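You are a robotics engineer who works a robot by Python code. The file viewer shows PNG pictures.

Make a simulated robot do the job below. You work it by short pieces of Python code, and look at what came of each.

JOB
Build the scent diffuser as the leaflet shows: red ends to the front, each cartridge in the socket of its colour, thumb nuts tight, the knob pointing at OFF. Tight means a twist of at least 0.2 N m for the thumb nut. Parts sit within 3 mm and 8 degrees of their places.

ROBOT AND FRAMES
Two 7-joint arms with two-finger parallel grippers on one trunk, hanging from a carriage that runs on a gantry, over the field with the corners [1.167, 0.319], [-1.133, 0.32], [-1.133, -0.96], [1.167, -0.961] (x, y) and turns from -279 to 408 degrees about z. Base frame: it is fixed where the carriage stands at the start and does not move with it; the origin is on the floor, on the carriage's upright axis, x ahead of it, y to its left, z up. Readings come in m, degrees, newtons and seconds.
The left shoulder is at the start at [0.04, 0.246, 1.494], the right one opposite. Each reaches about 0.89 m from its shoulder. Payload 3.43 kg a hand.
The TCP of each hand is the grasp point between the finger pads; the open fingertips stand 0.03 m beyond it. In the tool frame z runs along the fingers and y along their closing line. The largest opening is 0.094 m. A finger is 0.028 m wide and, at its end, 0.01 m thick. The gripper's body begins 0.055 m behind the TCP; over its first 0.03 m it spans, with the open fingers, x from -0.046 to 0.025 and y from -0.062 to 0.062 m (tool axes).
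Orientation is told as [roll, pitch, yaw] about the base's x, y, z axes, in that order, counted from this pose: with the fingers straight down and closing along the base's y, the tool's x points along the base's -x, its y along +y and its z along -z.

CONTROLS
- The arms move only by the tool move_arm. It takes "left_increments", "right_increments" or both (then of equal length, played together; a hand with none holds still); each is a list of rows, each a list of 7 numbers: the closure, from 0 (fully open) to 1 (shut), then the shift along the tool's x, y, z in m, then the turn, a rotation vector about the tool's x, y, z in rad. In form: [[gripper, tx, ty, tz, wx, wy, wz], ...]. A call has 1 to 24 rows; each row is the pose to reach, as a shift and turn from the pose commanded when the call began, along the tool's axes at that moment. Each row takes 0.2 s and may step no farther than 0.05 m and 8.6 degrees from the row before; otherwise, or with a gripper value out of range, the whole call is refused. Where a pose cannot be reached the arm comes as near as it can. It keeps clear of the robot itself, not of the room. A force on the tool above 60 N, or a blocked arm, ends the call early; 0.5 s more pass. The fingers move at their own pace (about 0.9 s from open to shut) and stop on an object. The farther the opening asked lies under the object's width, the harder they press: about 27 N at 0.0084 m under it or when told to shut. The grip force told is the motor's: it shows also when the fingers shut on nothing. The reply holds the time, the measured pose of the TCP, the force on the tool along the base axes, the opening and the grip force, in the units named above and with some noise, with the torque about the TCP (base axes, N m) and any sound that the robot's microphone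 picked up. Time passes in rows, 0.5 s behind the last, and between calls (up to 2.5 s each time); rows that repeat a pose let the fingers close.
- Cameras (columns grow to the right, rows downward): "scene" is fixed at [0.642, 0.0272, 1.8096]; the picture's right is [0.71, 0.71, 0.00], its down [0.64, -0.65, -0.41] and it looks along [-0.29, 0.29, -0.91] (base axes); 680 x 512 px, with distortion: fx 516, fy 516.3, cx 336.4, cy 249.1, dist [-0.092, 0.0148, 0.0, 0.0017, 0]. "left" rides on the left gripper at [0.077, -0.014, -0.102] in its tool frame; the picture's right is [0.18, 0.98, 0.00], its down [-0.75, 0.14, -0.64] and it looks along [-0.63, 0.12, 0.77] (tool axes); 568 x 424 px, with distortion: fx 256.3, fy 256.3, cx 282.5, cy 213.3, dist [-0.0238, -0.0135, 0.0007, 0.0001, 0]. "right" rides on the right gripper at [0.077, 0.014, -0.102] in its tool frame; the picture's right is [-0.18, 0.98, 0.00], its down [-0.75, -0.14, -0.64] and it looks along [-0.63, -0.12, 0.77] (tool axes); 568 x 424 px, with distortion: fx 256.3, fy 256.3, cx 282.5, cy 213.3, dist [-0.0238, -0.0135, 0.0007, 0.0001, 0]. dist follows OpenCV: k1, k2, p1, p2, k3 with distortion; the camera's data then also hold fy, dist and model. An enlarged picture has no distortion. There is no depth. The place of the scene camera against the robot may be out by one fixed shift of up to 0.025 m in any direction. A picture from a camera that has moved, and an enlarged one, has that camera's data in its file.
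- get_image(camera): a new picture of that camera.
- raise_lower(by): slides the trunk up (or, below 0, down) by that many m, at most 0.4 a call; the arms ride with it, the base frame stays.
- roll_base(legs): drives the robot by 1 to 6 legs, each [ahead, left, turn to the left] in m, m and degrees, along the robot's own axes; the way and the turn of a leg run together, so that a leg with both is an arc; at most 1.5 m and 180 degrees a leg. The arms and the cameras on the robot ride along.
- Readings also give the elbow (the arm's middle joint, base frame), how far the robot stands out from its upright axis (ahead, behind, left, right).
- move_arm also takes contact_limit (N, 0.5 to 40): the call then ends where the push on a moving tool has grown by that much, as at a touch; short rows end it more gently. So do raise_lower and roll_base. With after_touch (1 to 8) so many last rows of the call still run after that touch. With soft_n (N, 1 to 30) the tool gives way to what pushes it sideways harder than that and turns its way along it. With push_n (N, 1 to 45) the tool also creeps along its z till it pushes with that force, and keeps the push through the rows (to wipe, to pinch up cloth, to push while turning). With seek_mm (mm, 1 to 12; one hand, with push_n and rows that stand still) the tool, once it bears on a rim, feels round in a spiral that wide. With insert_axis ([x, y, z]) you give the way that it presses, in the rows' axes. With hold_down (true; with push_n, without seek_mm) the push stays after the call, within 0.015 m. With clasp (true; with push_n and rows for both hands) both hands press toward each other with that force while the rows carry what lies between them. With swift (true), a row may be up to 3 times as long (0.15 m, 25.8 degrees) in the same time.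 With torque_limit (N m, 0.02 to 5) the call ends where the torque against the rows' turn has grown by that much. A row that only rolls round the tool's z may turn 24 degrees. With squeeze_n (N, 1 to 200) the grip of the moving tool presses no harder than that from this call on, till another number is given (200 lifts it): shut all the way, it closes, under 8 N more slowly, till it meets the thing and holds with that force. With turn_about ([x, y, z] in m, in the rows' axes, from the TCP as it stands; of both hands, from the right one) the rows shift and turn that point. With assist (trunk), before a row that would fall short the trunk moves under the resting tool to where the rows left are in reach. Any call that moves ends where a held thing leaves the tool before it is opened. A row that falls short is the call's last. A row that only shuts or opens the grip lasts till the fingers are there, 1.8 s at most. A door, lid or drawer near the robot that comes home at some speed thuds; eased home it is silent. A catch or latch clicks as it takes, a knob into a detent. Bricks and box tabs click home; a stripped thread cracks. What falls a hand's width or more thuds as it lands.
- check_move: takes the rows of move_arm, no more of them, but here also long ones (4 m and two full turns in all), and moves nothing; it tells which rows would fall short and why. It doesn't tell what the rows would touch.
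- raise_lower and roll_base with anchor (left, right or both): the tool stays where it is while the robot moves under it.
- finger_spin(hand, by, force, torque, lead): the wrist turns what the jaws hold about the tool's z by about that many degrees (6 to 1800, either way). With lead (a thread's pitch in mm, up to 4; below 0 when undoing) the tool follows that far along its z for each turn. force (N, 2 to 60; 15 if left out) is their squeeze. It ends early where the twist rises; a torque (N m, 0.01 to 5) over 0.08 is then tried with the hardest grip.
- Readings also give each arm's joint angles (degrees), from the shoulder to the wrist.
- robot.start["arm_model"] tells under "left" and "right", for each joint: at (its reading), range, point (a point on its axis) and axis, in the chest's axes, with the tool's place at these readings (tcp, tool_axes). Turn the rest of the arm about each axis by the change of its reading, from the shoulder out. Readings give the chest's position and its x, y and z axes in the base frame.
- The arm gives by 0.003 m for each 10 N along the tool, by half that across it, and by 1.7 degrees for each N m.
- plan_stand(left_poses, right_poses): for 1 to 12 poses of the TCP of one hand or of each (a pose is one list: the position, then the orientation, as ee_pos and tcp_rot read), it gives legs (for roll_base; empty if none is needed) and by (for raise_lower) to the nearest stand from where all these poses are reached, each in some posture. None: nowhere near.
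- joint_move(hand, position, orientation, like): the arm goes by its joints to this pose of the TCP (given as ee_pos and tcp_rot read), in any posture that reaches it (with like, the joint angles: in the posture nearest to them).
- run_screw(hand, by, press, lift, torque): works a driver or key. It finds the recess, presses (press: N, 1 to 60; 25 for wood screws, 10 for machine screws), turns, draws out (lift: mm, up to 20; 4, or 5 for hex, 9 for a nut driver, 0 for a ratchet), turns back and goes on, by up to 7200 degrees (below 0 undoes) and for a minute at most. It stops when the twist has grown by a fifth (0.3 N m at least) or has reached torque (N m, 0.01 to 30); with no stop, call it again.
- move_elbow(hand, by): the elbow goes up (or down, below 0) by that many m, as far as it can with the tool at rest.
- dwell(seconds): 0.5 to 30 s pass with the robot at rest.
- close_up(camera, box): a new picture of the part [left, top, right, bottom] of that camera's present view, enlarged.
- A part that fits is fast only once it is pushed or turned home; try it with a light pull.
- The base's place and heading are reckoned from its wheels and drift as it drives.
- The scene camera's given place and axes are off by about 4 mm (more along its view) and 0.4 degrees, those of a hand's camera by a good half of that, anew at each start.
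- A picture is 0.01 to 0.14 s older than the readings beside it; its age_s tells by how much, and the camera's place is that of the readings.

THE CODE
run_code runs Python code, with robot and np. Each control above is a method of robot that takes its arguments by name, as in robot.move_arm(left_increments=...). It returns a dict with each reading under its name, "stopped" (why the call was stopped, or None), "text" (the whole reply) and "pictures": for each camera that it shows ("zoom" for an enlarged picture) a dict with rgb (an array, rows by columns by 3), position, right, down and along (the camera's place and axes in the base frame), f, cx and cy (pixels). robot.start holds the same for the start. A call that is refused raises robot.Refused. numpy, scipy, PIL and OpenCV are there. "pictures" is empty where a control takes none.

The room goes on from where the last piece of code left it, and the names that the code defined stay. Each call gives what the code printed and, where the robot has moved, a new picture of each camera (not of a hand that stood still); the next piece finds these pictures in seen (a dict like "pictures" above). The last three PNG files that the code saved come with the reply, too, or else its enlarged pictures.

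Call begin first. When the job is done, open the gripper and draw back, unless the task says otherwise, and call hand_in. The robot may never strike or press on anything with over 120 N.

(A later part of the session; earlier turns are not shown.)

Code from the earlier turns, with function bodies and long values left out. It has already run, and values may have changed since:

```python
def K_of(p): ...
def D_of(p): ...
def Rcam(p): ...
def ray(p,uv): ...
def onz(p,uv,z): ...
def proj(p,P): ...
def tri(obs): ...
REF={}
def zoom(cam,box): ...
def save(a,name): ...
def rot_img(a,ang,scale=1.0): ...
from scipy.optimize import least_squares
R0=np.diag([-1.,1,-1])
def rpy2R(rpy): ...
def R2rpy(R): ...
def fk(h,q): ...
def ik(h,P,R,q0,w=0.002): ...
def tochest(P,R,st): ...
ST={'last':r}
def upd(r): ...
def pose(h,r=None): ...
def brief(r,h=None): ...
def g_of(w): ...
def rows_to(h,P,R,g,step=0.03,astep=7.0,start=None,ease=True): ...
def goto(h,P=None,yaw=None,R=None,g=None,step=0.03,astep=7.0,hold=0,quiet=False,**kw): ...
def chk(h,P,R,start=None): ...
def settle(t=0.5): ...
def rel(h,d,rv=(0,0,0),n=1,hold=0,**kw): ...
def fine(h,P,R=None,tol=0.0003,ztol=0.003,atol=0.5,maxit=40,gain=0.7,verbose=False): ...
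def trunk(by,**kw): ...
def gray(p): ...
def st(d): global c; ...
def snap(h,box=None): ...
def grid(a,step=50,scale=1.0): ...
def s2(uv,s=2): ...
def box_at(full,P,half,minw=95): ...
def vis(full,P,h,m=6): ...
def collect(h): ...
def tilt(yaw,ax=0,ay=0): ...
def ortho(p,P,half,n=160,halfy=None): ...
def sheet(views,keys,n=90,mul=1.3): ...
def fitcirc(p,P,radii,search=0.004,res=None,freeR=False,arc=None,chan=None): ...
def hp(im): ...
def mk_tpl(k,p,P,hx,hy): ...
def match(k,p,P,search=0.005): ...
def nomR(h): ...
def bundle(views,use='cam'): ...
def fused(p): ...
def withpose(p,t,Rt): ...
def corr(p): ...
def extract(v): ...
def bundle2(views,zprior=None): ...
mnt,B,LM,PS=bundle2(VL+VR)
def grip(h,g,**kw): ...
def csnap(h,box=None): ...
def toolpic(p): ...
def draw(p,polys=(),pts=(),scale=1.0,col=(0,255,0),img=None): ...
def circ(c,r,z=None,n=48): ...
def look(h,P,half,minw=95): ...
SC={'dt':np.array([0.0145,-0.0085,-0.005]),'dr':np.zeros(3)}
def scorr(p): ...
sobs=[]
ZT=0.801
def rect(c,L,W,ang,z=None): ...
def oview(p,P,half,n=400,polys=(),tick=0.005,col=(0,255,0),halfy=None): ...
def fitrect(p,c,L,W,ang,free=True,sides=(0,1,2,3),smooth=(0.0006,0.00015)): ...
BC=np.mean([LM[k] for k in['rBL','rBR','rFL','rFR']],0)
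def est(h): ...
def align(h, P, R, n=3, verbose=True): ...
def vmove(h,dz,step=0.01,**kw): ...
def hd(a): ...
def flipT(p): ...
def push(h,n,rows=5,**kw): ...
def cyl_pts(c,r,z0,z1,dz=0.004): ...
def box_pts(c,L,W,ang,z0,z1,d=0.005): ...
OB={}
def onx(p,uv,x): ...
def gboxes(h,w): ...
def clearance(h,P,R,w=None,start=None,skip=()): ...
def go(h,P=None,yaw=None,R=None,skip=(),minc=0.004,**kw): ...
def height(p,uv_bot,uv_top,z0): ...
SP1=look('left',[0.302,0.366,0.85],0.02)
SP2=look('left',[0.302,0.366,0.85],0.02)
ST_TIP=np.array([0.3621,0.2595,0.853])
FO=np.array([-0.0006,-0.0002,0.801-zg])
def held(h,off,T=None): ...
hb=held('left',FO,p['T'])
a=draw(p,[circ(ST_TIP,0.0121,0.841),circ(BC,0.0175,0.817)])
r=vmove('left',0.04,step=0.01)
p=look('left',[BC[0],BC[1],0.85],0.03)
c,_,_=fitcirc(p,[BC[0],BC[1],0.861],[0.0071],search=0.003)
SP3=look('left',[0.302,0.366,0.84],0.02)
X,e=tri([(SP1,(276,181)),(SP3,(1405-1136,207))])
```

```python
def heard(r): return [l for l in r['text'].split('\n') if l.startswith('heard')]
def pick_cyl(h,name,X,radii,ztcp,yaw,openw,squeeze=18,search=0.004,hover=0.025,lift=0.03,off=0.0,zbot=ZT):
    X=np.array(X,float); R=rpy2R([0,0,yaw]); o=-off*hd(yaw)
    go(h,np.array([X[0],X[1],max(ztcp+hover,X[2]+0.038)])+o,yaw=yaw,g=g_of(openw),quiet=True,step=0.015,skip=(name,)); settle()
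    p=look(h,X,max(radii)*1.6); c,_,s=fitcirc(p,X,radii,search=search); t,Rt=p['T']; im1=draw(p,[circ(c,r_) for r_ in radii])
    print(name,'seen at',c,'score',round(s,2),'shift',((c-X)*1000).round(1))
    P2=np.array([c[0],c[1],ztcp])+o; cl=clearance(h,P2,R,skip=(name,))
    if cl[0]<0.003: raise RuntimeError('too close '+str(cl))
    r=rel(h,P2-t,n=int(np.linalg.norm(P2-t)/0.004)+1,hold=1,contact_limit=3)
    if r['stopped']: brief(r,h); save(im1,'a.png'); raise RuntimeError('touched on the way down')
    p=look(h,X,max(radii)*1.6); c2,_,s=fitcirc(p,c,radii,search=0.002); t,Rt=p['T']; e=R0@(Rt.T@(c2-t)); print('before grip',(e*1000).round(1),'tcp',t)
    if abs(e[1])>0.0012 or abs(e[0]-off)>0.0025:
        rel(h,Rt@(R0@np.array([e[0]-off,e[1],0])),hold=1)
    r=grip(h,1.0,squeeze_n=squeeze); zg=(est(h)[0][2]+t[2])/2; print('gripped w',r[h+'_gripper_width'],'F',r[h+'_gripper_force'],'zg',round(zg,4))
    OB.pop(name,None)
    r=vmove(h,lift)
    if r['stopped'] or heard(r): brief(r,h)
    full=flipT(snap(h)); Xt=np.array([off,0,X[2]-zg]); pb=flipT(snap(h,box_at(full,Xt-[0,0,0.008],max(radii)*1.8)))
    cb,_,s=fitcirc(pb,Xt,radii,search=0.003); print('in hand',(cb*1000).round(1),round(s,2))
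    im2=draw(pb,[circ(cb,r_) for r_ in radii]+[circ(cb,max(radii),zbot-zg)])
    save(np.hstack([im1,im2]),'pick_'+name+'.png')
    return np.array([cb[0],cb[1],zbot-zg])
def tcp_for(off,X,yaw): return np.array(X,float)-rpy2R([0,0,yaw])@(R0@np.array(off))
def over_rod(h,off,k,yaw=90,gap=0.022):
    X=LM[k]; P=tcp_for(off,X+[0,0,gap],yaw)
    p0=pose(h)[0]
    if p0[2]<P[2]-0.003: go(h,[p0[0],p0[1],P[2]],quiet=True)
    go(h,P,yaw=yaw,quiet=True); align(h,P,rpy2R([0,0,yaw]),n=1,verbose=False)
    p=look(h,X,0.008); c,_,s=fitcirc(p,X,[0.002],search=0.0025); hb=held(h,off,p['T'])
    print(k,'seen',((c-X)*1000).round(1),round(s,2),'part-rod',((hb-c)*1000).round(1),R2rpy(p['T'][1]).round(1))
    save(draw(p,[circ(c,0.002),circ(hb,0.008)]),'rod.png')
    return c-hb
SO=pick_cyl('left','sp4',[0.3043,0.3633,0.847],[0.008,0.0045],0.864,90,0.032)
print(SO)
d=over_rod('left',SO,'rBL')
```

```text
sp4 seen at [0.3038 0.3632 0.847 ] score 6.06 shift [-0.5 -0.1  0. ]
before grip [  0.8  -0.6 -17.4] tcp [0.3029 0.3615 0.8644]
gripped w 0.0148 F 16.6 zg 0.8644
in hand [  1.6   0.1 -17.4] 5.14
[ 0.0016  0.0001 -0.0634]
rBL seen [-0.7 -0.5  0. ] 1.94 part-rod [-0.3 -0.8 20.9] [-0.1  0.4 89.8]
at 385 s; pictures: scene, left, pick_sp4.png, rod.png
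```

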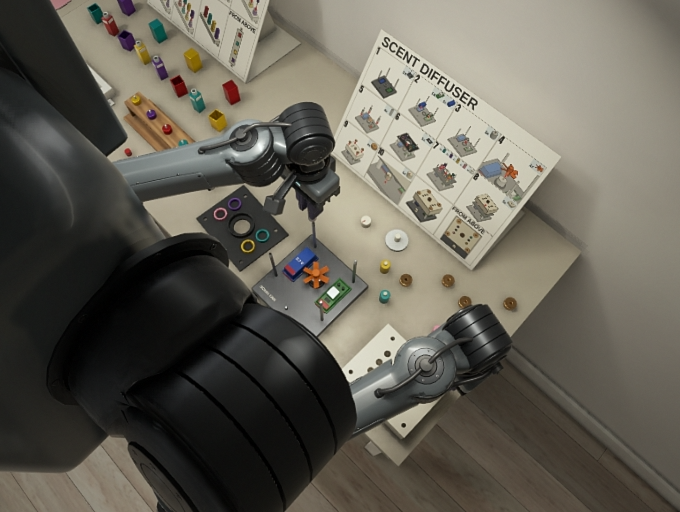

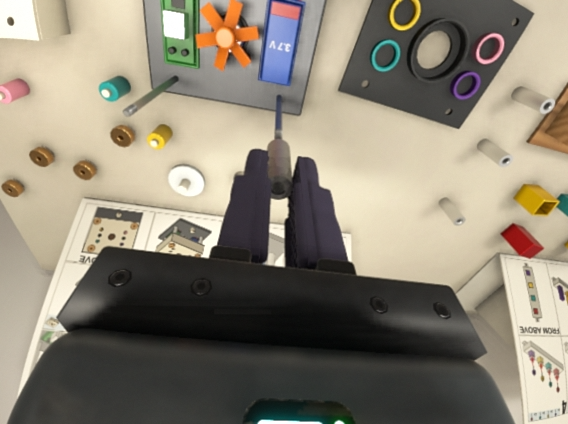

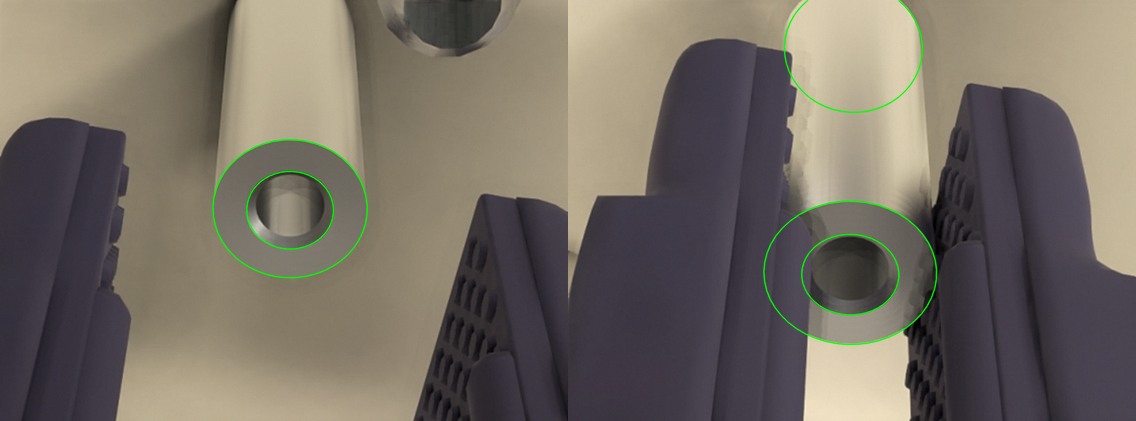

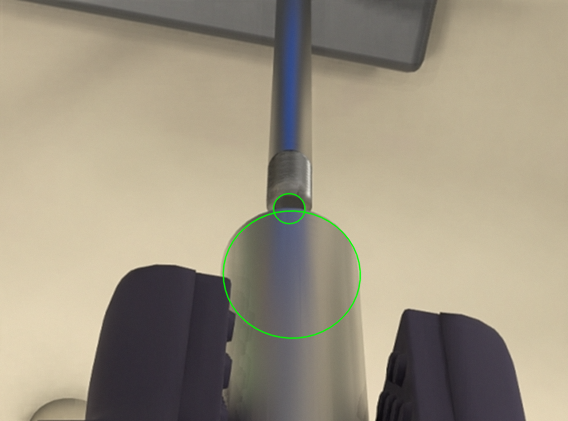

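```python
def slide_down(h,off,ztarget,limit=4,step=0.004,maxit=8,over=0.003):
    for it in range(maxit):
        zb_=held(h,off)[2]; rem=zb_-ztarget
        dz=min(rem+over,step*23) if rem>0.008 else rem+over
        if rem>0.008: dz=min(dz,rem-0.004); st=step
        else: st=0.001
        r=vmove(h,-dz,step=st,contact_limit=limit); hb=held(h,off)
        print(' bottom',hb,'F',r[h+'_force'],'stop' if r['stopped'] else '',heard(r))
        if r['stopped'] or st==0.001: break
    return r,hb
rel('left',[d[0],d[1],-0.008],n=2,hold=1)
r,hb=slide_down('left',SO,0.817)
```

```text
bottom [0.3075 0.3098 0.8481] F [-0.5, -0.1, -0.8]  []
 bottom [0.3081 0.3093 0.8223] F [0.2, 0.4, 0.8]  []
 bottom [0.3064 0.3099 0.8162] F [0.0, 0.8, 0.5] stop []
at 395 s; pictures: scene, left
```

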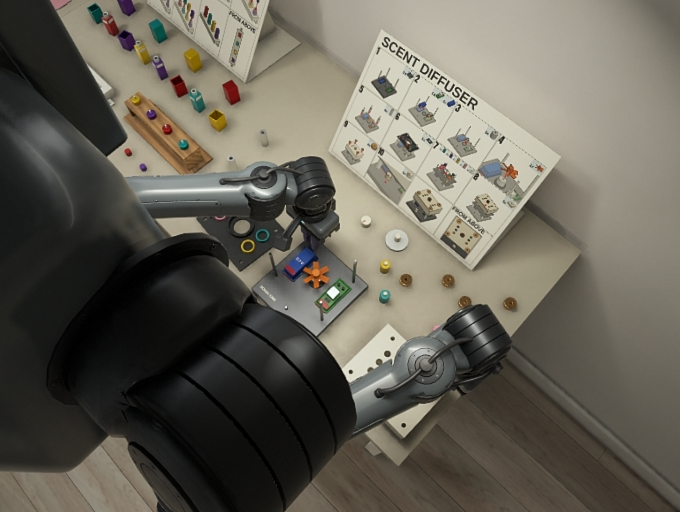

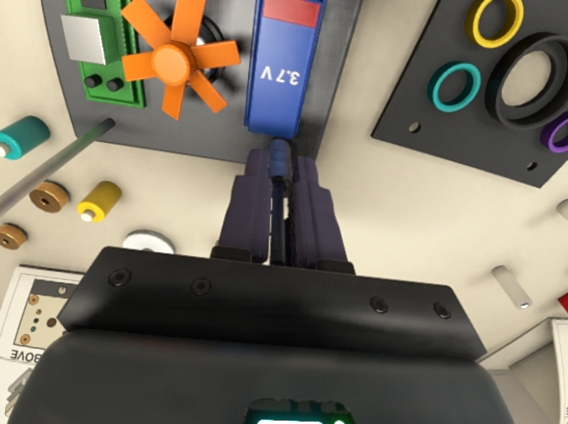

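```python
def release_up(h,w,ztop):
    r=grip(h,g_of(w)); p0=pose(h)[0]
    r=vmove(h,0.02,step=0.005,contact_limit=4)
    if r['stopped']: brief(r,h); raise RuntimeError('touch on the way up')
    r=vmove(h,ztop-p0[2]-0.02,step=0.012)
    if r['stopped'] or heard(r): brief(r,h)
release_up('left',0.028,0.975)
OB['s_rBL']=cyl_pts(LM['rBL'],0.008,0.817,0.863)
settle(); p=look('left',[LM['rBL'][0],LM['rBL'][1],0.87],0.035); save(draw(p,[circ(LM['rBL'],0.008,0.863),circ(LM['rBL'],0.008,0.817),circ(LM['rBL'],0.002)]),'a.png')
trunk(0.025); print(ST['last']['chest position'])
def spacer(name,X,k):
    go('left',[0.18,0.34,0.97],yaw=90,quiet=True)
    go('left',[X[0],X[1],0.93],yaw=90,quiet=True)
    off=pick_cyl('left',name,X,[0.008,0.0045],0.864,90,0.032,search=0.007)
    p0=pose('left')[0]; go('left',[p0[0],p0[1],0.945],quiet=True)
    go('left',[0.22,0.28,0.98],yaw=90,quiet=True)
    go('left',[0.26,0.27,1.02],yaw=90,quiet=True)
    d=over_rod('left',off,k,gap=0.029)
    return off,d
SO,d=spacer('sp3',[0.0235,0.4165,0.847],'rBR')
```

```text
[0.3392, -0.0428, 1.5164]
sp3 seen at [0.0302 0.4126 0.847 ] score 2.05 shift [ 6.7 -3.9  0. ]
before grip [ -1.9  -2.6 -16.5] tcp [0.0293 0.4131 0.8635]
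gripped w 0.0154 F 15.4 zg 0.8636
in hand [  2.9  -0.  -16.6] 4.37
rBR seen [-0.6  1.   0. ] 2.23 part-rod [ 0.4 -0.2 27. ] [ 0.2 -0.  89.9]
at 416 s; pictures: scene, right, left, a.png, pick_sp3.png, rod.png
```

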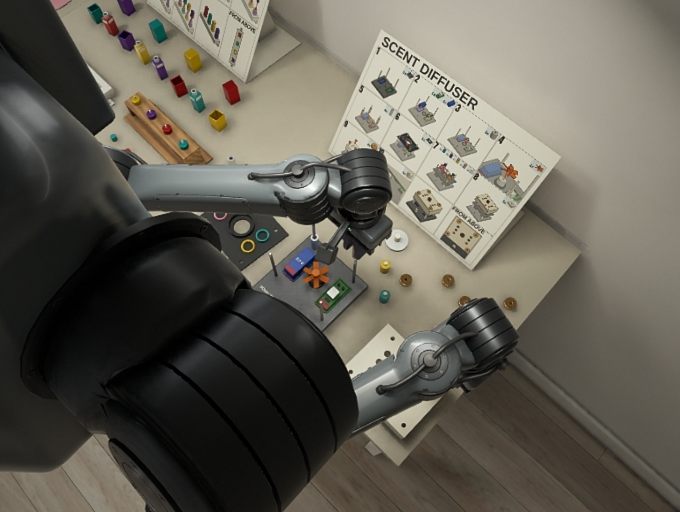

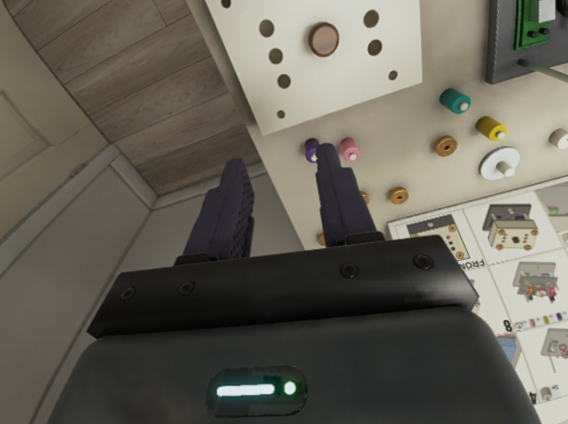

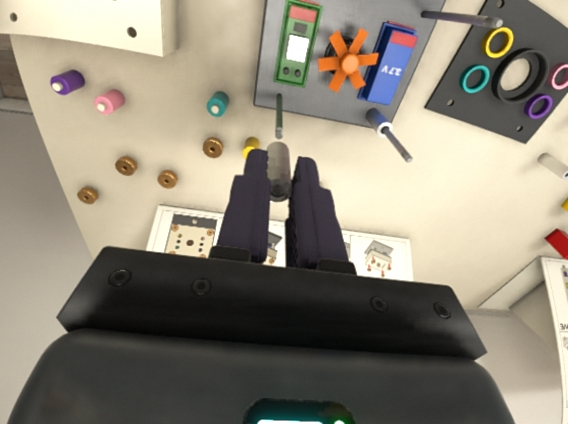

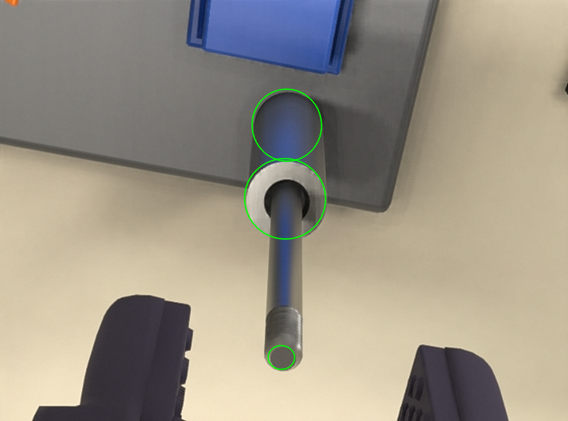

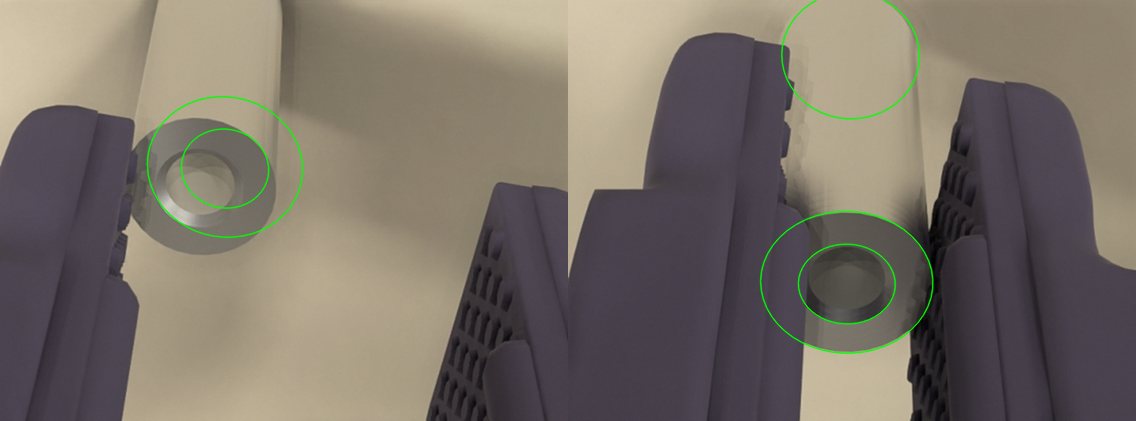

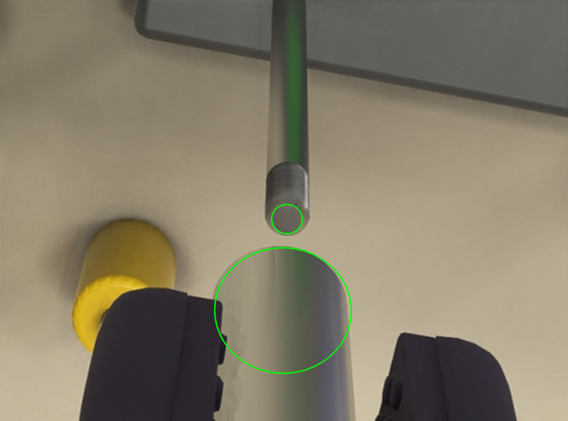

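```python
rel('left',[d[0],d[1],-0.012],n=2,hold=1)
r,hb=slide_down('left',SO,0.817)
assert abs(hb[2]-0.817)<0.002
release_up('left',0.028,0.975); OB['s_rBR']=cyl_pts(LM['rBR'],0.008,0.817,0.863)
sobs2=list(sobs)+[(REF['B'],(597,265),[0.0605,0.5004,0.821]),(REF['D'],(370,11),[0.3038,0.3632,0.847]),(REF['B'],(456,293),[0.0328,0.415,0.847])]
for key,X,rad in [('C',[0.2633,0.4381,0.819],0.0071),('F',[0.4875,0.185,0.825],0.012)]:
    for kk in REF:
        if kk=='full': continue
        q=scorr(REF[kk]); uv=proj(q,X)
        if 25<uv[0]<655 and 25<uv[1]<490:
            c,_,s=fitcirc(q,X,[rad],search=0.008); print(kk,c-X,s); sobs2.append((REF[kk],proj(q,c),X))
def f(x):
    SC['dt']=x[:3];SC['dr']=x[3:]
    return np.concatenate([(proj(scorr(p),X)-uv)/p['f']*1.1/0.0003 for p,uv,X in sobs2]+[x[:3]/0.02,x[3:]/0.02])
s=least_squares(f,np.r_[SC['dt'],SC['dr']],x_scale=0.001,loss='soft_l1'); print(s.x,(f(s.x)*0.3).round(1))
for nm,uv in [('sp2',(331,394)),('sp1',(237,465))]: print(nm,onz(scorr(REF['B']),uv,0.847))
save(REF['C']['rgb'],'a.png');save(REF['E']['rgb'],'b.png');save(REF['F']['rgb'],'c.png')
```

```text
bottom [0.4185 0.3091 0.8502] F [-2.4, 0.2, -0.1]  []
 bottom [0.4172 0.3094 0.8192] F [-1.4, -0.8, -0.8]  []
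 bottom [0.4188 0.3092 0.8169] F [-1.6, -1.8, 1.0] stop []
F [ 0.0035 -0.0044  0.    ] 4.375170106447083
[ 0.0001 -0.0005 -0.0155 -0.003  -0.0084 -0.0069] [ 0.  -0.   0.   0.1  0.1 -0.1  0.2 -0.4  0.3  0.1 -0.1 -0.1 -0.1  0.4  0.5 -0.2 -0.3  0.2 -0.6  0.9 -0.1 -0.5  0.  -0.  -0.2 -0.  -0.1 -0.1]
sp2 [0.0337 0.3202 0.847 ]
sp1 [0.0322 0.2531 0.847 ]
at 431 s; pictures: scene, left, a.png, b.png, c.png
```

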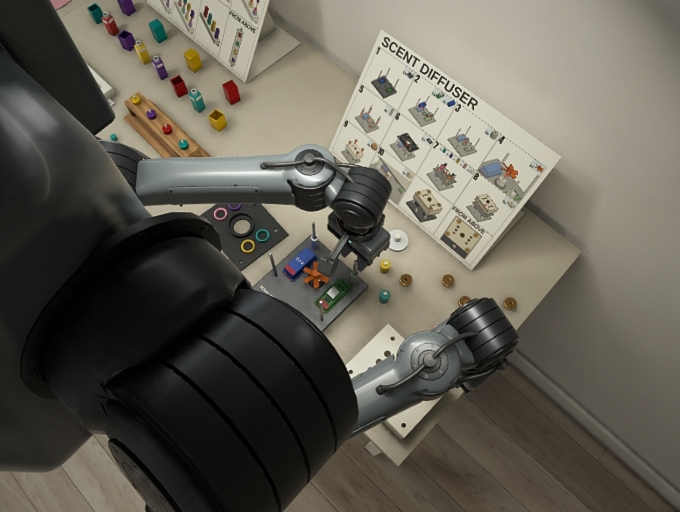

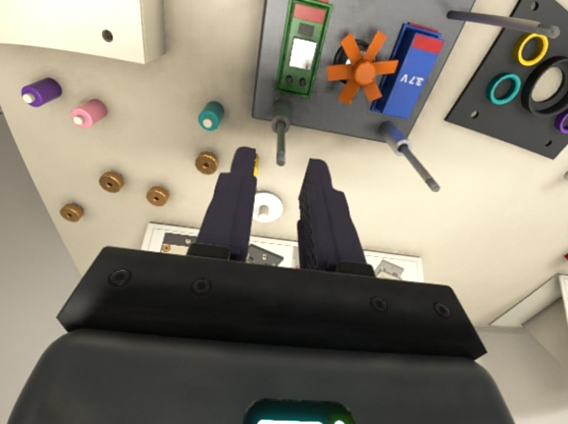

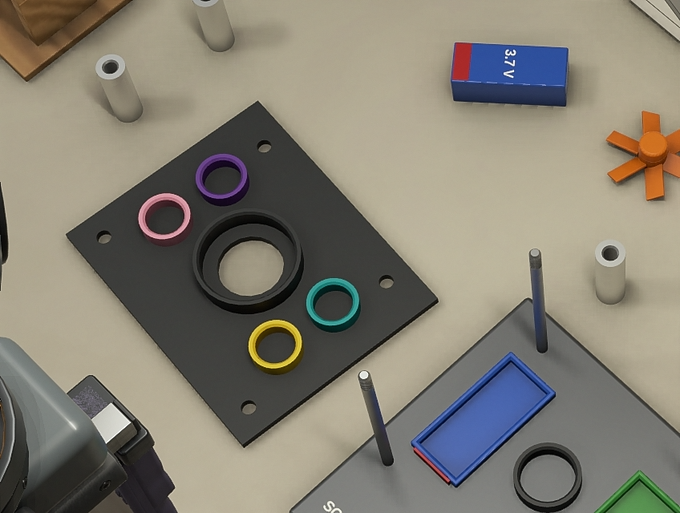

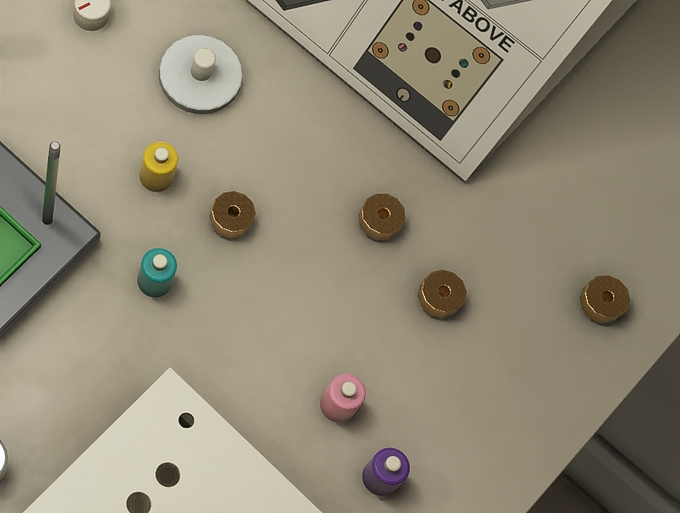

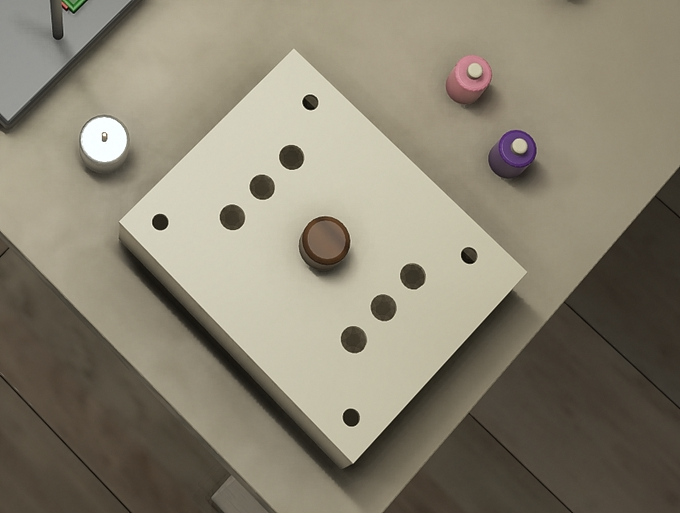

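```python
OB['sp2']=cyl_pts([0.0337,0.3202],0.008,ZT,0.847); OB['sp1']=cyl_pts([0.0322,0.2531],0.008,ZT,0.847)
def spacer_full(name,X,k):
    off,d=spacer(name,X,k)
    assert np.hypot(d[0],d[1])<0.003
    rel('left',[d[0],d[1],-0.012],n=2,hold=1)
    r,hb=slide_down('left',off,0.817)
    assert abs(hb[2]-0.817)<0.002
    release_up('left',0.028,0.975); OB['s_'+k]=cyl_pts(LM[k],0.008,0.817,0.863)
spacer_full('sp2',[0.0337,0.3202,0.847],'rFR')
```

```text
sp2 seen at [0.0337 0.3195 0.847 ] score 6.91 shift [ 0.  -0.7  0. ]
before grip [ -0.1  -0.4 -16.1] tcp [0.0334 0.3199 0.8631]
gripped w 0.0152 F 16.1 zg 0.8632
in hand [ -0.1  -0.  -16.2] 5.04
rFR seen [ 0.1 -0.8  0. ] 2.31 part-rod [-0.8  0.6 30.1] [ 0.2 -0.1 89.9]
 bottom [0.4282 0.2099 0.8534] F [-0.1, 0.4, -0.5]  []
 bottom [0.4289 0.2093 0.8217] F [0.3, 0.0, 0.4]  []
 bottom [0.4281 0.2101 0.817 ] F [-0.1, -0.1, -0.1] stop []
at 461 s; pictures: scene, left, pick_sp2.png, rod.png
```

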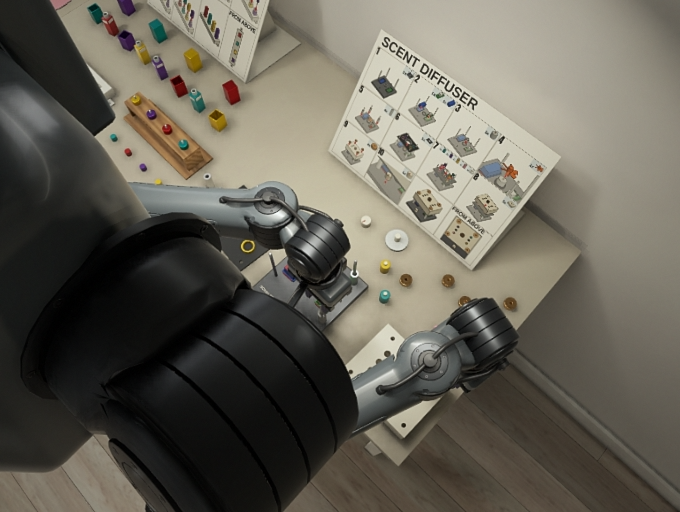

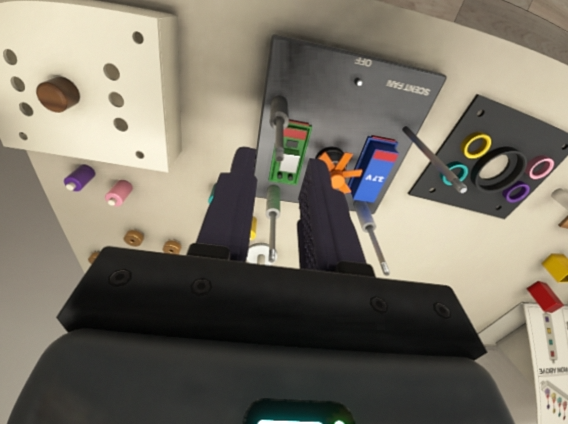

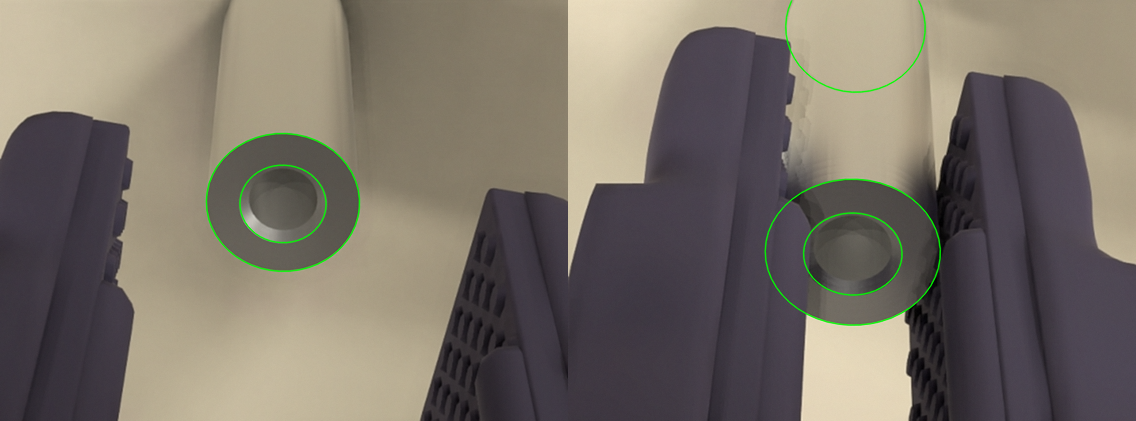

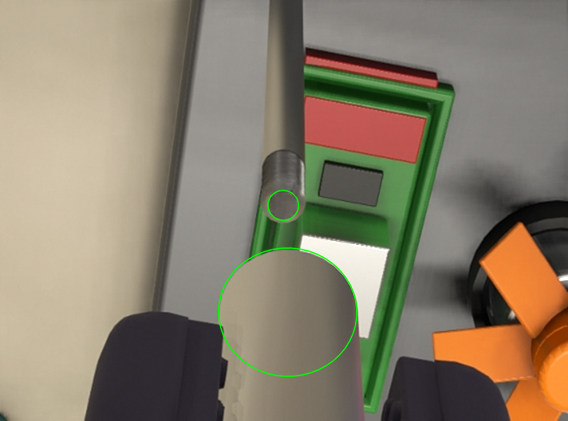

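```python
spacer_full('sp1',[0.0322,0.2527,0.847],'rFL')
DK=onz(scorr(REF['C']),(247,260),0.814); print(DK)
go('left',[0.16,0.235,0.97],yaw=90,g=0.0,quiet=True)
go('left',[0.155,0.235,0.93],yaw=90,quiet=True); settle(); D1=look('left',DK,0.085); D1c=look('left',DK,0.04)
go('left',[0.155,0.24,0.93],yaw=180,quiet=True); settle(); D2=look('left',DK,0.085); D2c=look('left',DK,0.04)
save(np.vstack([np.hstack([D1['rgb'],D2['rgb']]),np.hstack([D1c['rgb'],D2c['rgb']])]),'a.png')
```

```text
sp1 seen at [0.0323 0.2533 0.847 ] score 7.17 shift [0.1 0.6 0. ]
before grip [ -0.3   1.  -16. ] tcp [0.0332 0.2535 0.863 ]
gripped w 0.0143 F 14.8 zg 0.863
in hand [ -1.5  -0.1 -16. ] 4.47
rFL seen [0.2 1.2 0. ] 3.54 part-rod [ 0.  -0.2 29.8] [ 0.3 -0.1 89.8]
 bottom [0.2953 0.2105 0.9154] F [0.0, -2.4, 0.5] stop []
Traceback (most recent call last):
  File "code64", line 2, in <module>
    spacer_full('sp1',[0.0322,0.2527,0.847],'rFL')
    ~~~~~~~~~~~^^^^^^^^^^^^^^^^^^^^^^^^^^^^^^^^^^^
  File "code63", line 8, in spacer_full
    assert abs(hb[2]-0.817)<0.002
           ^^^^^^^^^^^^^^^^^^^^^^
AssertionError
at 479 s; pictures: scene, left, pick_sp1.png, rod.png
```

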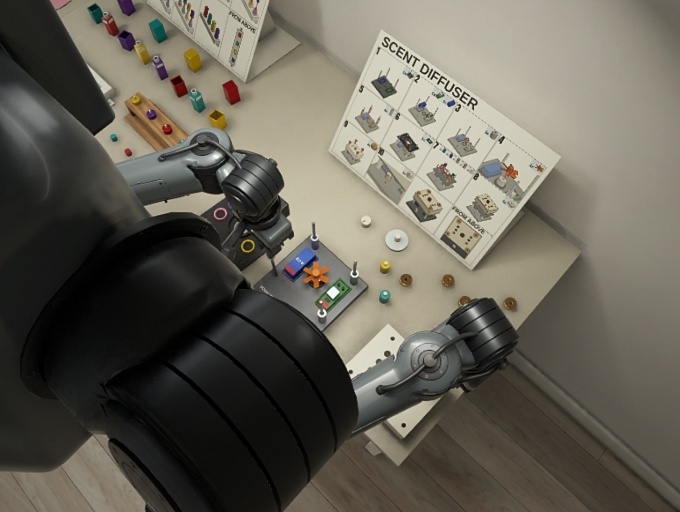

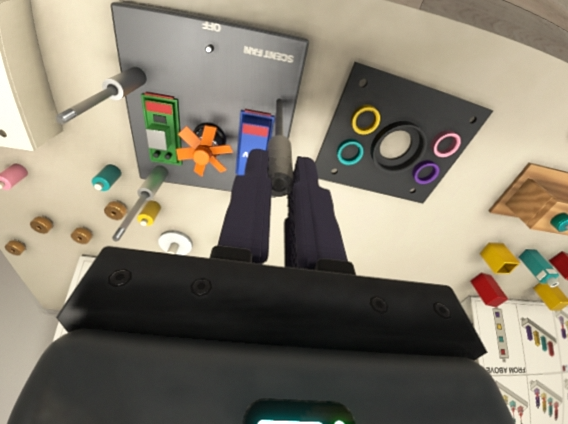

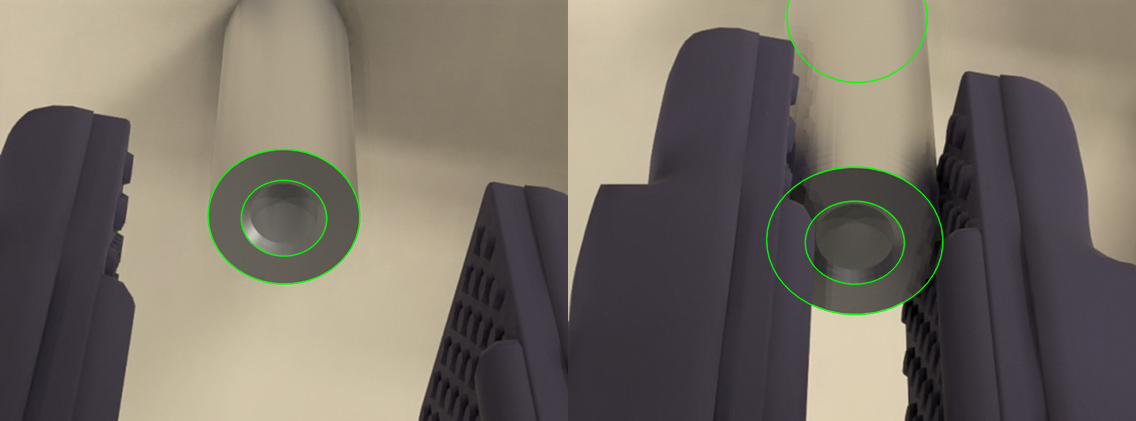

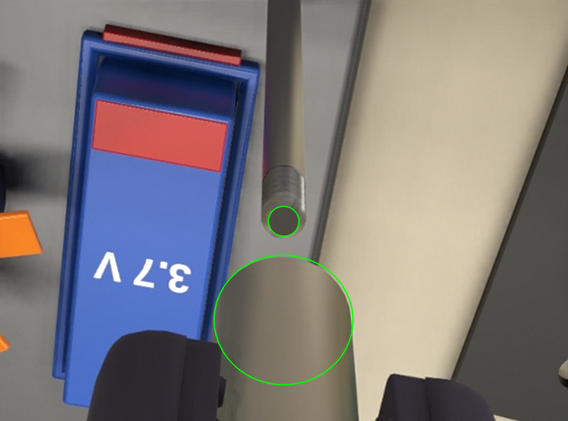

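```python
SO=np.array([-0.0015,-0.0001,ZT-0.863])
def slide2(h,off,zt,limit=4,tries=6,tol=0.002):
    for i in range(tries):
        r,hb=slide_down(h,off,zt,limit=limit)
        if hb[2]-zt<tol: return r,hb
        F=np.array(settle(0.6)[h+'_force']); print(' give way',F)
        if np.hypot(F[0],F[1])<0.8: break
        d=np.r_[F[:2],0]*0.0003; d*=min(1,0.0012/np.linalg.norm(d)); rel(h,d,hold=1)
    return r,hb
rel('left',[0,-0.001,0],hold=1); print(settle(0.6)['left_force'])
r,hb=slide2('left',SO,0.817)
assert abs(hb[2]-0.817)<0.002
release_up('left',0.028,0.975); OB['s_rFL']=cyl_pts(LM['rFL'],0.008,0.817,0.863)
DK=onz(scorr(REF['C']),(247,260),0.814); print(DK)
go('left',[0.16,0.235,0.97],yaw=90,g=0.0,quiet=True)
go('left',[0.155,0.235,0.93],yaw=90,quiet=True); settle(); D1=look('left',DK,0.085); D1c=look('left',DK,0.04)
go('left',[0.155,0.24,0.93],yaw=180,quiet=True); settle(); D2=look('left',DK,0.085); D2c=look('left',DK,0.04)
save(np.vstack([np.hstack([D1['rgb'],D2['rgb']]),np.hstack([D1c['rgb'],D2c['rgb']])]),'a.png')
```

```text
[0.8, -0.1, -0.3]
 bottom [0.296  0.2095 0.8237] F [1.3, -1.8, 0.0]  []
 bottom [0.2955 0.209  0.8176] F [1.2, -1.4, 0.8] stop []
[0.157  0.2349 0.814 ]
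at 499 s; pictures: scene, left, a.png
```

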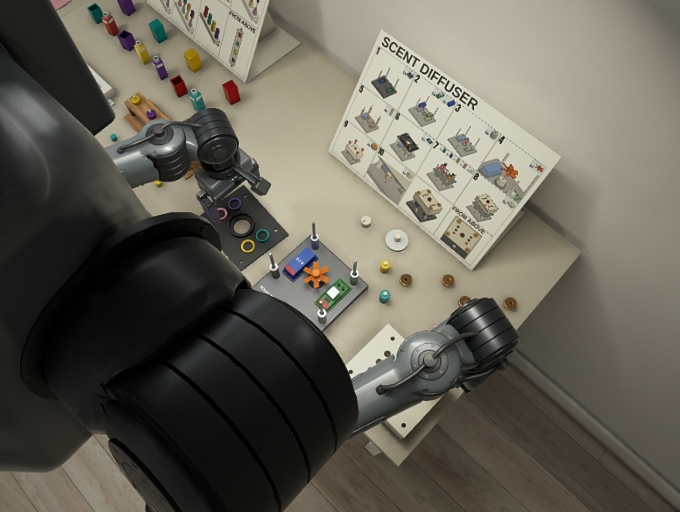

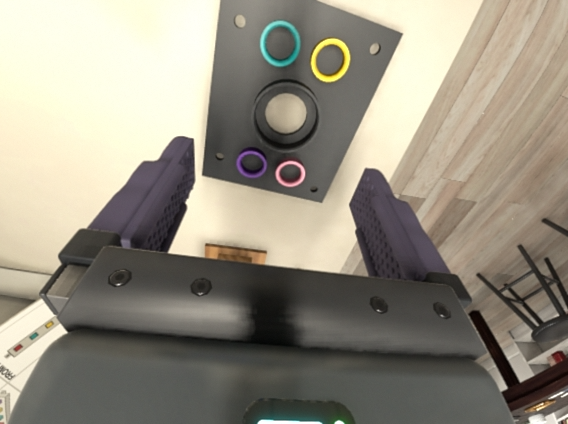

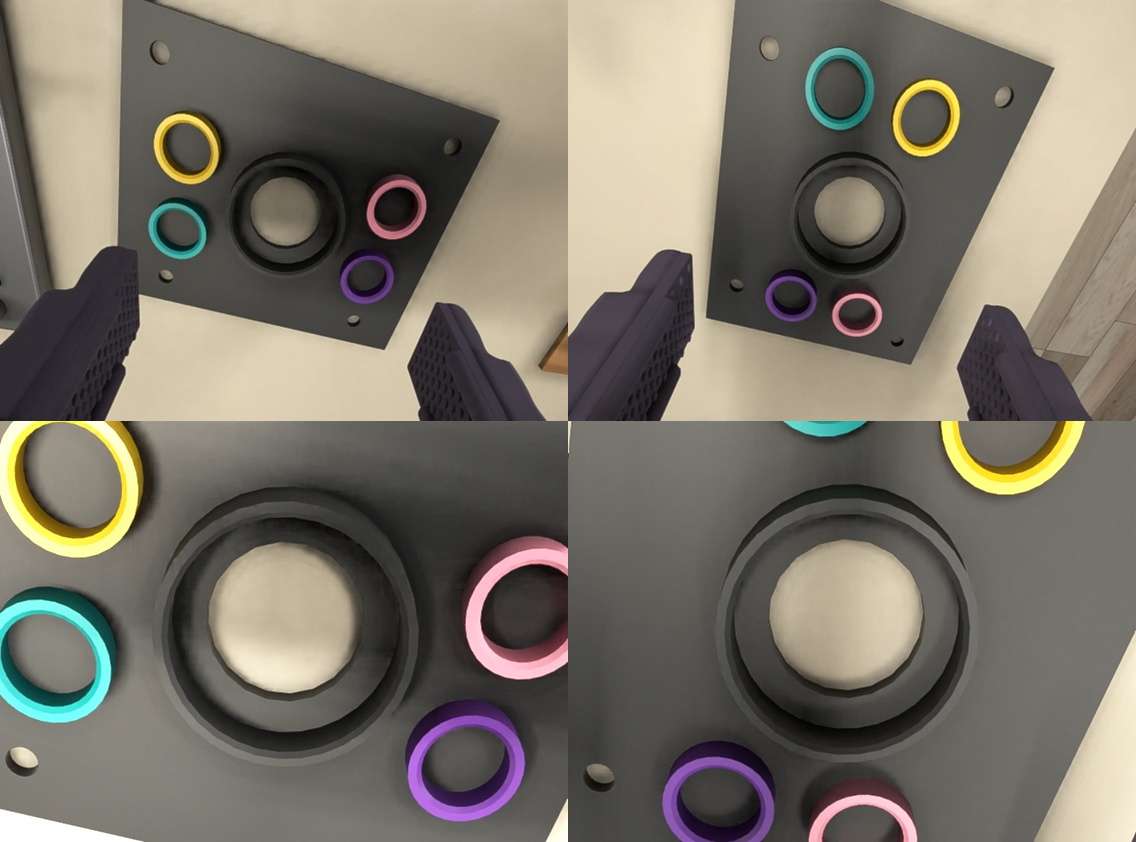

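```python
SCc=scorr(REF['C']); o=568
pts={'hFR':[(D1,(160,52)),(D2,(1004-o,97)),(SCc,(249,408))],'hFL':[(D1,(452,147)),(D2,(897-o,342)),(SCc,(104,237))],'hBL':[(D1,(353,321)),(D2,(737-o,286)),(SCc,(264,146))],'hBR':[(D1,(166,276)),(D2,(769-o,48)),(SCc,(386,282))],
'yellow':[(D1,(186,149)),(D2,(927-o,119)),(SCc,(275,344))],'teal':[(D1,(177,232)),(D2,(839-o,90)),(SCc,(333,302))],'pink':[(D1,(397,210)),(D2,(857-o,315)),(SCc,(164,216))],'purple':[(D1,(368,280)),(D2,(790-o,299)),(SCc,(222,176))],
'ring':[(D1c,(286,633-421)),(D2c,(846-o,630-421))],'cFL':[(D1,(499,121)),(D2,(911-o,365)),(SCc,(66,235))],'cBL':[(D1,(385,350)),(D2,(707-o,318)),(SCc,(258,101))]}
DX={}
for k,v in pts.items(): DX[k],e=tri(v); print(k,DX[k],e)
print('ring h',height(D1c,(288,487-421),(288,501-421),0.805),height(D2c,(846-o,484-421),(846-o,498-421),0.805))
for q in (D1c,D2c):
    print(fitcirc(q,DX['ring'],[0.027],search=0.002,freeR=True),fitcirc(q,[*DX['ring'][:2],0.805],[0.016],search=0.002,freeR=True))
for k in ['hFR','hFL','hBL','hBR']: print(k,[fitcirc(q,[*DX[k][:2],0.805],[0.004],search=0.0015,freeR=True)[:2] for q in (D1,D2)])
```

```text
hFR [0.2182 0.1803 0.8047] [0.0002, 0.0004, 0.0004]
hFL [0.0869 0.1915 0.8061] [0.0001, 0.0005, 0.0005]
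hBL [0.1069 0.2894 0.8072] [0.0001, 0.0001, 0.0002]
hBR [0.2156 0.2808 0.8051] [0.0001, 0.0002, 0.0002]
yellow [0.205  0.2123 0.8149] [0.0002, 0.0002, 0.0003]
teal [0.2082 0.2506 0.8145] [0.0002, 0.0004, 0.0003]
pink [0.1047 0.221  0.8135] [0.0002, 0.0002, 0.0001]
purple [0.1076 0.2595 0.8128] [0.0003, 0.0001, 0.0004]
ring [0.1565 0.2357 0.8109] [0.0001, 0.0001]
cFL [0.0708 0.1779 0.8058] [0.0004, 0.0003, 0.0007]
cBL [0.082  0.3064 0.8065] [0.0007, 0.0004, 0.0006]
ring h 0.011249586948763324 0.01174866922314488
(array([0.1562, 0.2374, 0.8109]), array([0.0269]), np.float64(2.3644593386019688)) (array([0.1567, 0.236 , 0.805 ]), array([0.0162]), np.float64(2.939472736248922))
(array([0.154 , 0.2342, 0.8109]), array([0.027]), np.float64(2.709433898974178)) (array([0.1572, 0.2355, 0.805 ]), array([0.0169]), np.float64(3.455661153425195))
hFR [(array([0.2186, 0.1804, 0.805 ]), array([0.004])), (array([0.2178, 0.1802, 0.805 ]), array([0.004]))]
hFL [(array([0.0864, 0.1915, 0.805 ]), array([0.004])), (array([0.0865, 0.1917, 0.805 ]), array([0.004]))]
hBL [(array([0.1061, 0.2906, 0.805 ]), array([0.0039])), (array([0.1058, 0.2903, 0.805 ]), array([0.004]))]
hBR [(array([0.2161, 0.2811, 0.805 ]), array([0.004])), (array([0.2153, 0.2811, 0.805 ]), array([0.004]))]
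at 499 s; pictures: none, as the robot has not moved
```

```python
DC=np.array([0.1567,0.2358,0.805]); ya=175.1
go('left',[DC[0],DC[1],0.87],yaw=ya,g=g_of(0.068),quiet=True,step=0.015)
align('left',[DC[0],DC[1],0.856],rpy2R([0,0,ya]),n=2)
HOLES={'FL':(-0.066,-0.05),'FR':(0.066,-0.05),'BL':(-0.055,0.05),'BR':(0.055,0.05)}
def hole_xy(c,ang,k): return np.array(c)+HOLES[k][0]*hd(ang)+HOLES[k][1]*hd(ang+90)
def fit_pose2(obs):
    A=np.array([HOLES[k] for k in obs]); B_=np.array([obs[k][:2] for k in obs]); a=A-A.mean(0); b=B_-B_.mean(0)
    th=np.arctan2((a[:,0]*b[:,1]-a[:,1]*b[:,0]).sum(),(a*b).sum()); Rm=np.array([[np.cos(th),-np.sin(th)],[np.sin(th),np.cos(th)]]); c=B_.mean(0)-Rm@A.mean(0)
    return c,np.degrees(th),((A@Rm.T+c-B_)*1000).round(2)
obs={}
for k in ('FR','BR'):
    X=hole_xy(DC,-4.9,k); p=look('left',X,0.008); obs[k],_,s=fitcirc(p,X,[0.004],search=0.003); print(k,obs[k]-X,s)
c,th,e=fit_pose2(obs); t,Rt=p['T']; print(c,th,e,t)
r=rel('left',np.array([c[0],c[1],0.8368])-t,n=8,hold=1,contact_limit=3); brief(r,'left'); print(est('left')[0])
if not r['stopped']:
    r=grip('left',1.0,squeeze_n=200); brief(r,'left'); zg=est('left')[0][2]; print(zg)
    r=vmove('left',0.02,step=0.004); brief(r,'left')
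```

```text
align err [-0.2  0.3 -0.4] [ -0.2   0.  175. ]
FR [-0.0003  0.0001  0.    ] 3.530288166496308
BR [-0.0003  0.0005  0.    ] 3.1762923754326544
[0.1564 0.2361] -4.882790619359304 [[-0.    0.17]
 [ 0.   -0.17]] [0.1565 0.2361 0.8556]
left p [0.1569, 0.236, 0.8371] rot [-0.2, 0.0, 175.0] F [0.8, -0.1, -0.9] T [0.0, -0.02, -0.02] w 0.0679 gf 0.1 q [-15.0, 8.9, -18.8, 86.6, -9.4, -69.1, 111.7]
  TXT: left joints allow a turn about the tool's z of: [360.0, -90.0]
[0.1566 0.2362 0.837 ]
left p [0.1566, 0.2363, 0.8375] rot [-0.2, 0.1, 175.0] F [-0.9, 0.2, 0.2] T [0.07, 0.03, -0.02] w 0.0575 gf 26.8 q [-14.7, 9.3, -18.9, 86.4, -10.7, -68.9, 113.1]
  TXT: left joints allow a turn about the tool's z of: [360.0, -90.0]
0.837300144165344
left p [0.1566, 0.2366, 0.8576] rot [-0.1, 0.2, 175.0] F [0.2, 0.5, -1.2] T [0.02, 0.0, 0.03] w 0.0575 gf 26.6 q [-16.4, 8.9, -17.4, 91.1, -11.6, -72.2, 112.7]
  TXT: left joints allow a turn about the tool's z of: [360.0, -100.0]
at 507 s; pictures: scene, left, 1133_zoom.png, 1135_zoom.png
```

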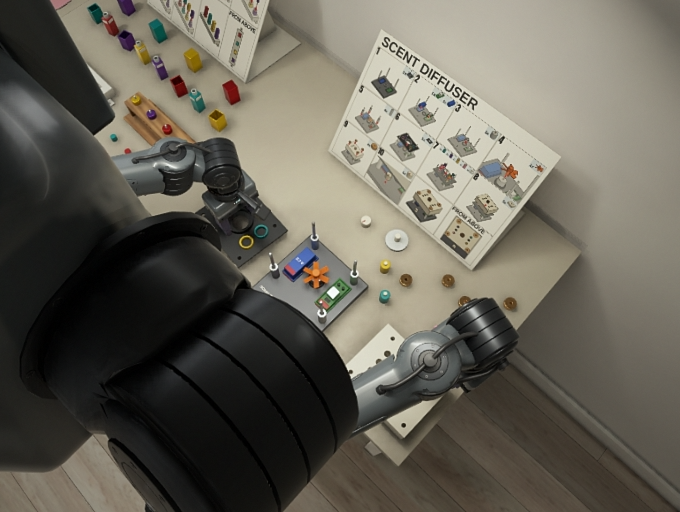

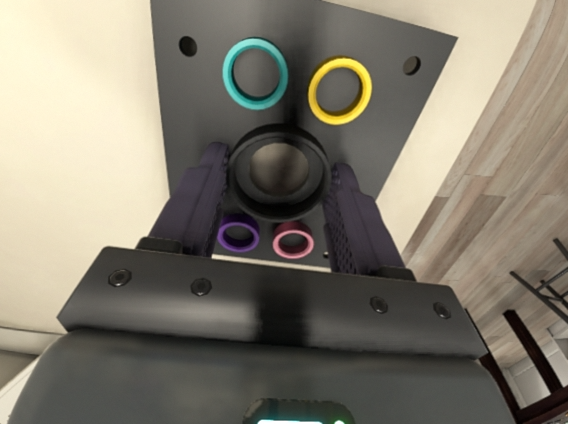

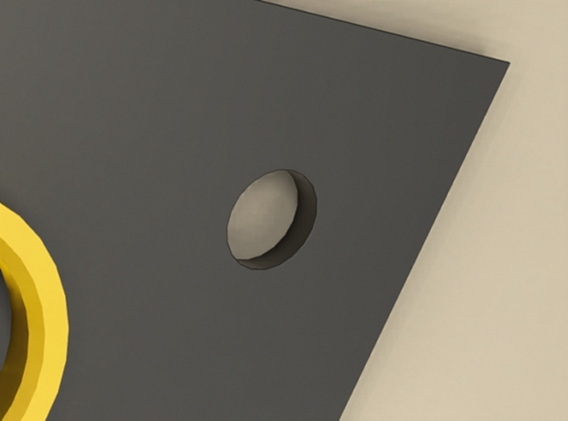

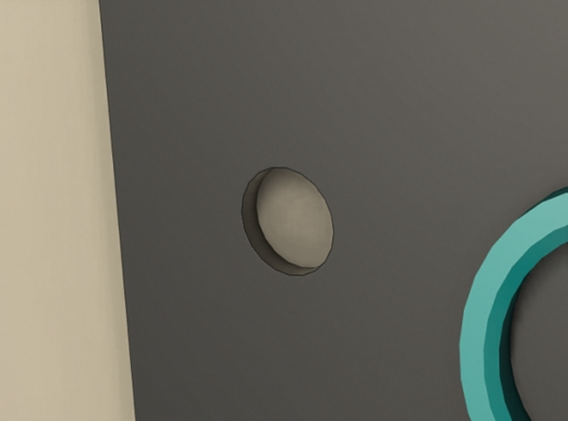

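```python
# ring centres in deck coordinates, from the table views
def to_local(X,c,ang): d=np.array(X[:2])-np.array(c[:2]); return np.array([d@hd(ang)[:2],d@hd(ang+90)[:2]])
for k in ['yellow','teal','pink','purple']:
    print(k,[ (to_local(fitcirc(q,[*DX[k][:2],0.814],[0.0145],search=0.002,freeR=True)[0],DC,-4.9)*1000).round(1) for q in (D1,D2)],[fitcirc(q,[*DX[k][:2],0.814],[0.0145],search=0.002,freeR=True)[1] for q in (D1,D2)])
zd=0.805-zg; full=flipT(snap('left')); obs={}; ims=[]
for k in ('FR','BR','FL'):
    X=hole_xy([0,0,zd],180,k); p=flipT(snap('left',box_at(full,X,0.008))); obs[k],rr,s=fitcirc(p,X,[0.004],search=0.003); print(k,obs[k]-X,s)
    ims.append(oview(p,X,0.008,250,[circ(obs[k],0.004)]))
print(fit_pose2(obs)); print(fit_pose2({k:obs[k] for k in ('FR','BR')}))
save(np.hstack(ims),'a.png')
p=flipT(snap('left',[190,170,370,305])); save(draw(p,[circ([0.0505,s*0.019,zd+0.009],0.0145) for s in (1,-1)]+[rect([0,0,zd],0.16,0.13,0)],scale=1.5),'b.png')
```

```text
yellow [array([ 50.3, -18.8]), array([ 49.5, -19.1])] [array([0.0141]), array([0.0141])]
teal [array([50.3, 19.3]), array([49.5, 18.9])] [array([0.0141]), array([0.014])]
pink [array([-50.3, -18.9]), array([-50.4, -19.1])] [array([0.0142]), array([0.0141])]
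purple [array([-50.2,  19.3]), array([-50.4,  18.9])] [array([0.0141]), array([0.014])]
FR [-0.0004  0.0001  0.    ] 3.622304683608962
BR [-0.     -0.0002  0.    ] 4.31694330683141
FL [0.0006 0.0006 0.    ] 2.811211870465848
(array([0.0001, 0.0002]), np.float64(-179.85092980182063), array([[ 0.34, -0.06],
       [ 0.28,  0.3 ],
       [-0.62, -0.24]]))
(array([-0.0002,  0.0001]), np.float64(-179.84097367720338), array([[ 0.02, -0.18],
       [-0.02,  0.18]]))
at 507 s; pictures: a.png, b.png
```

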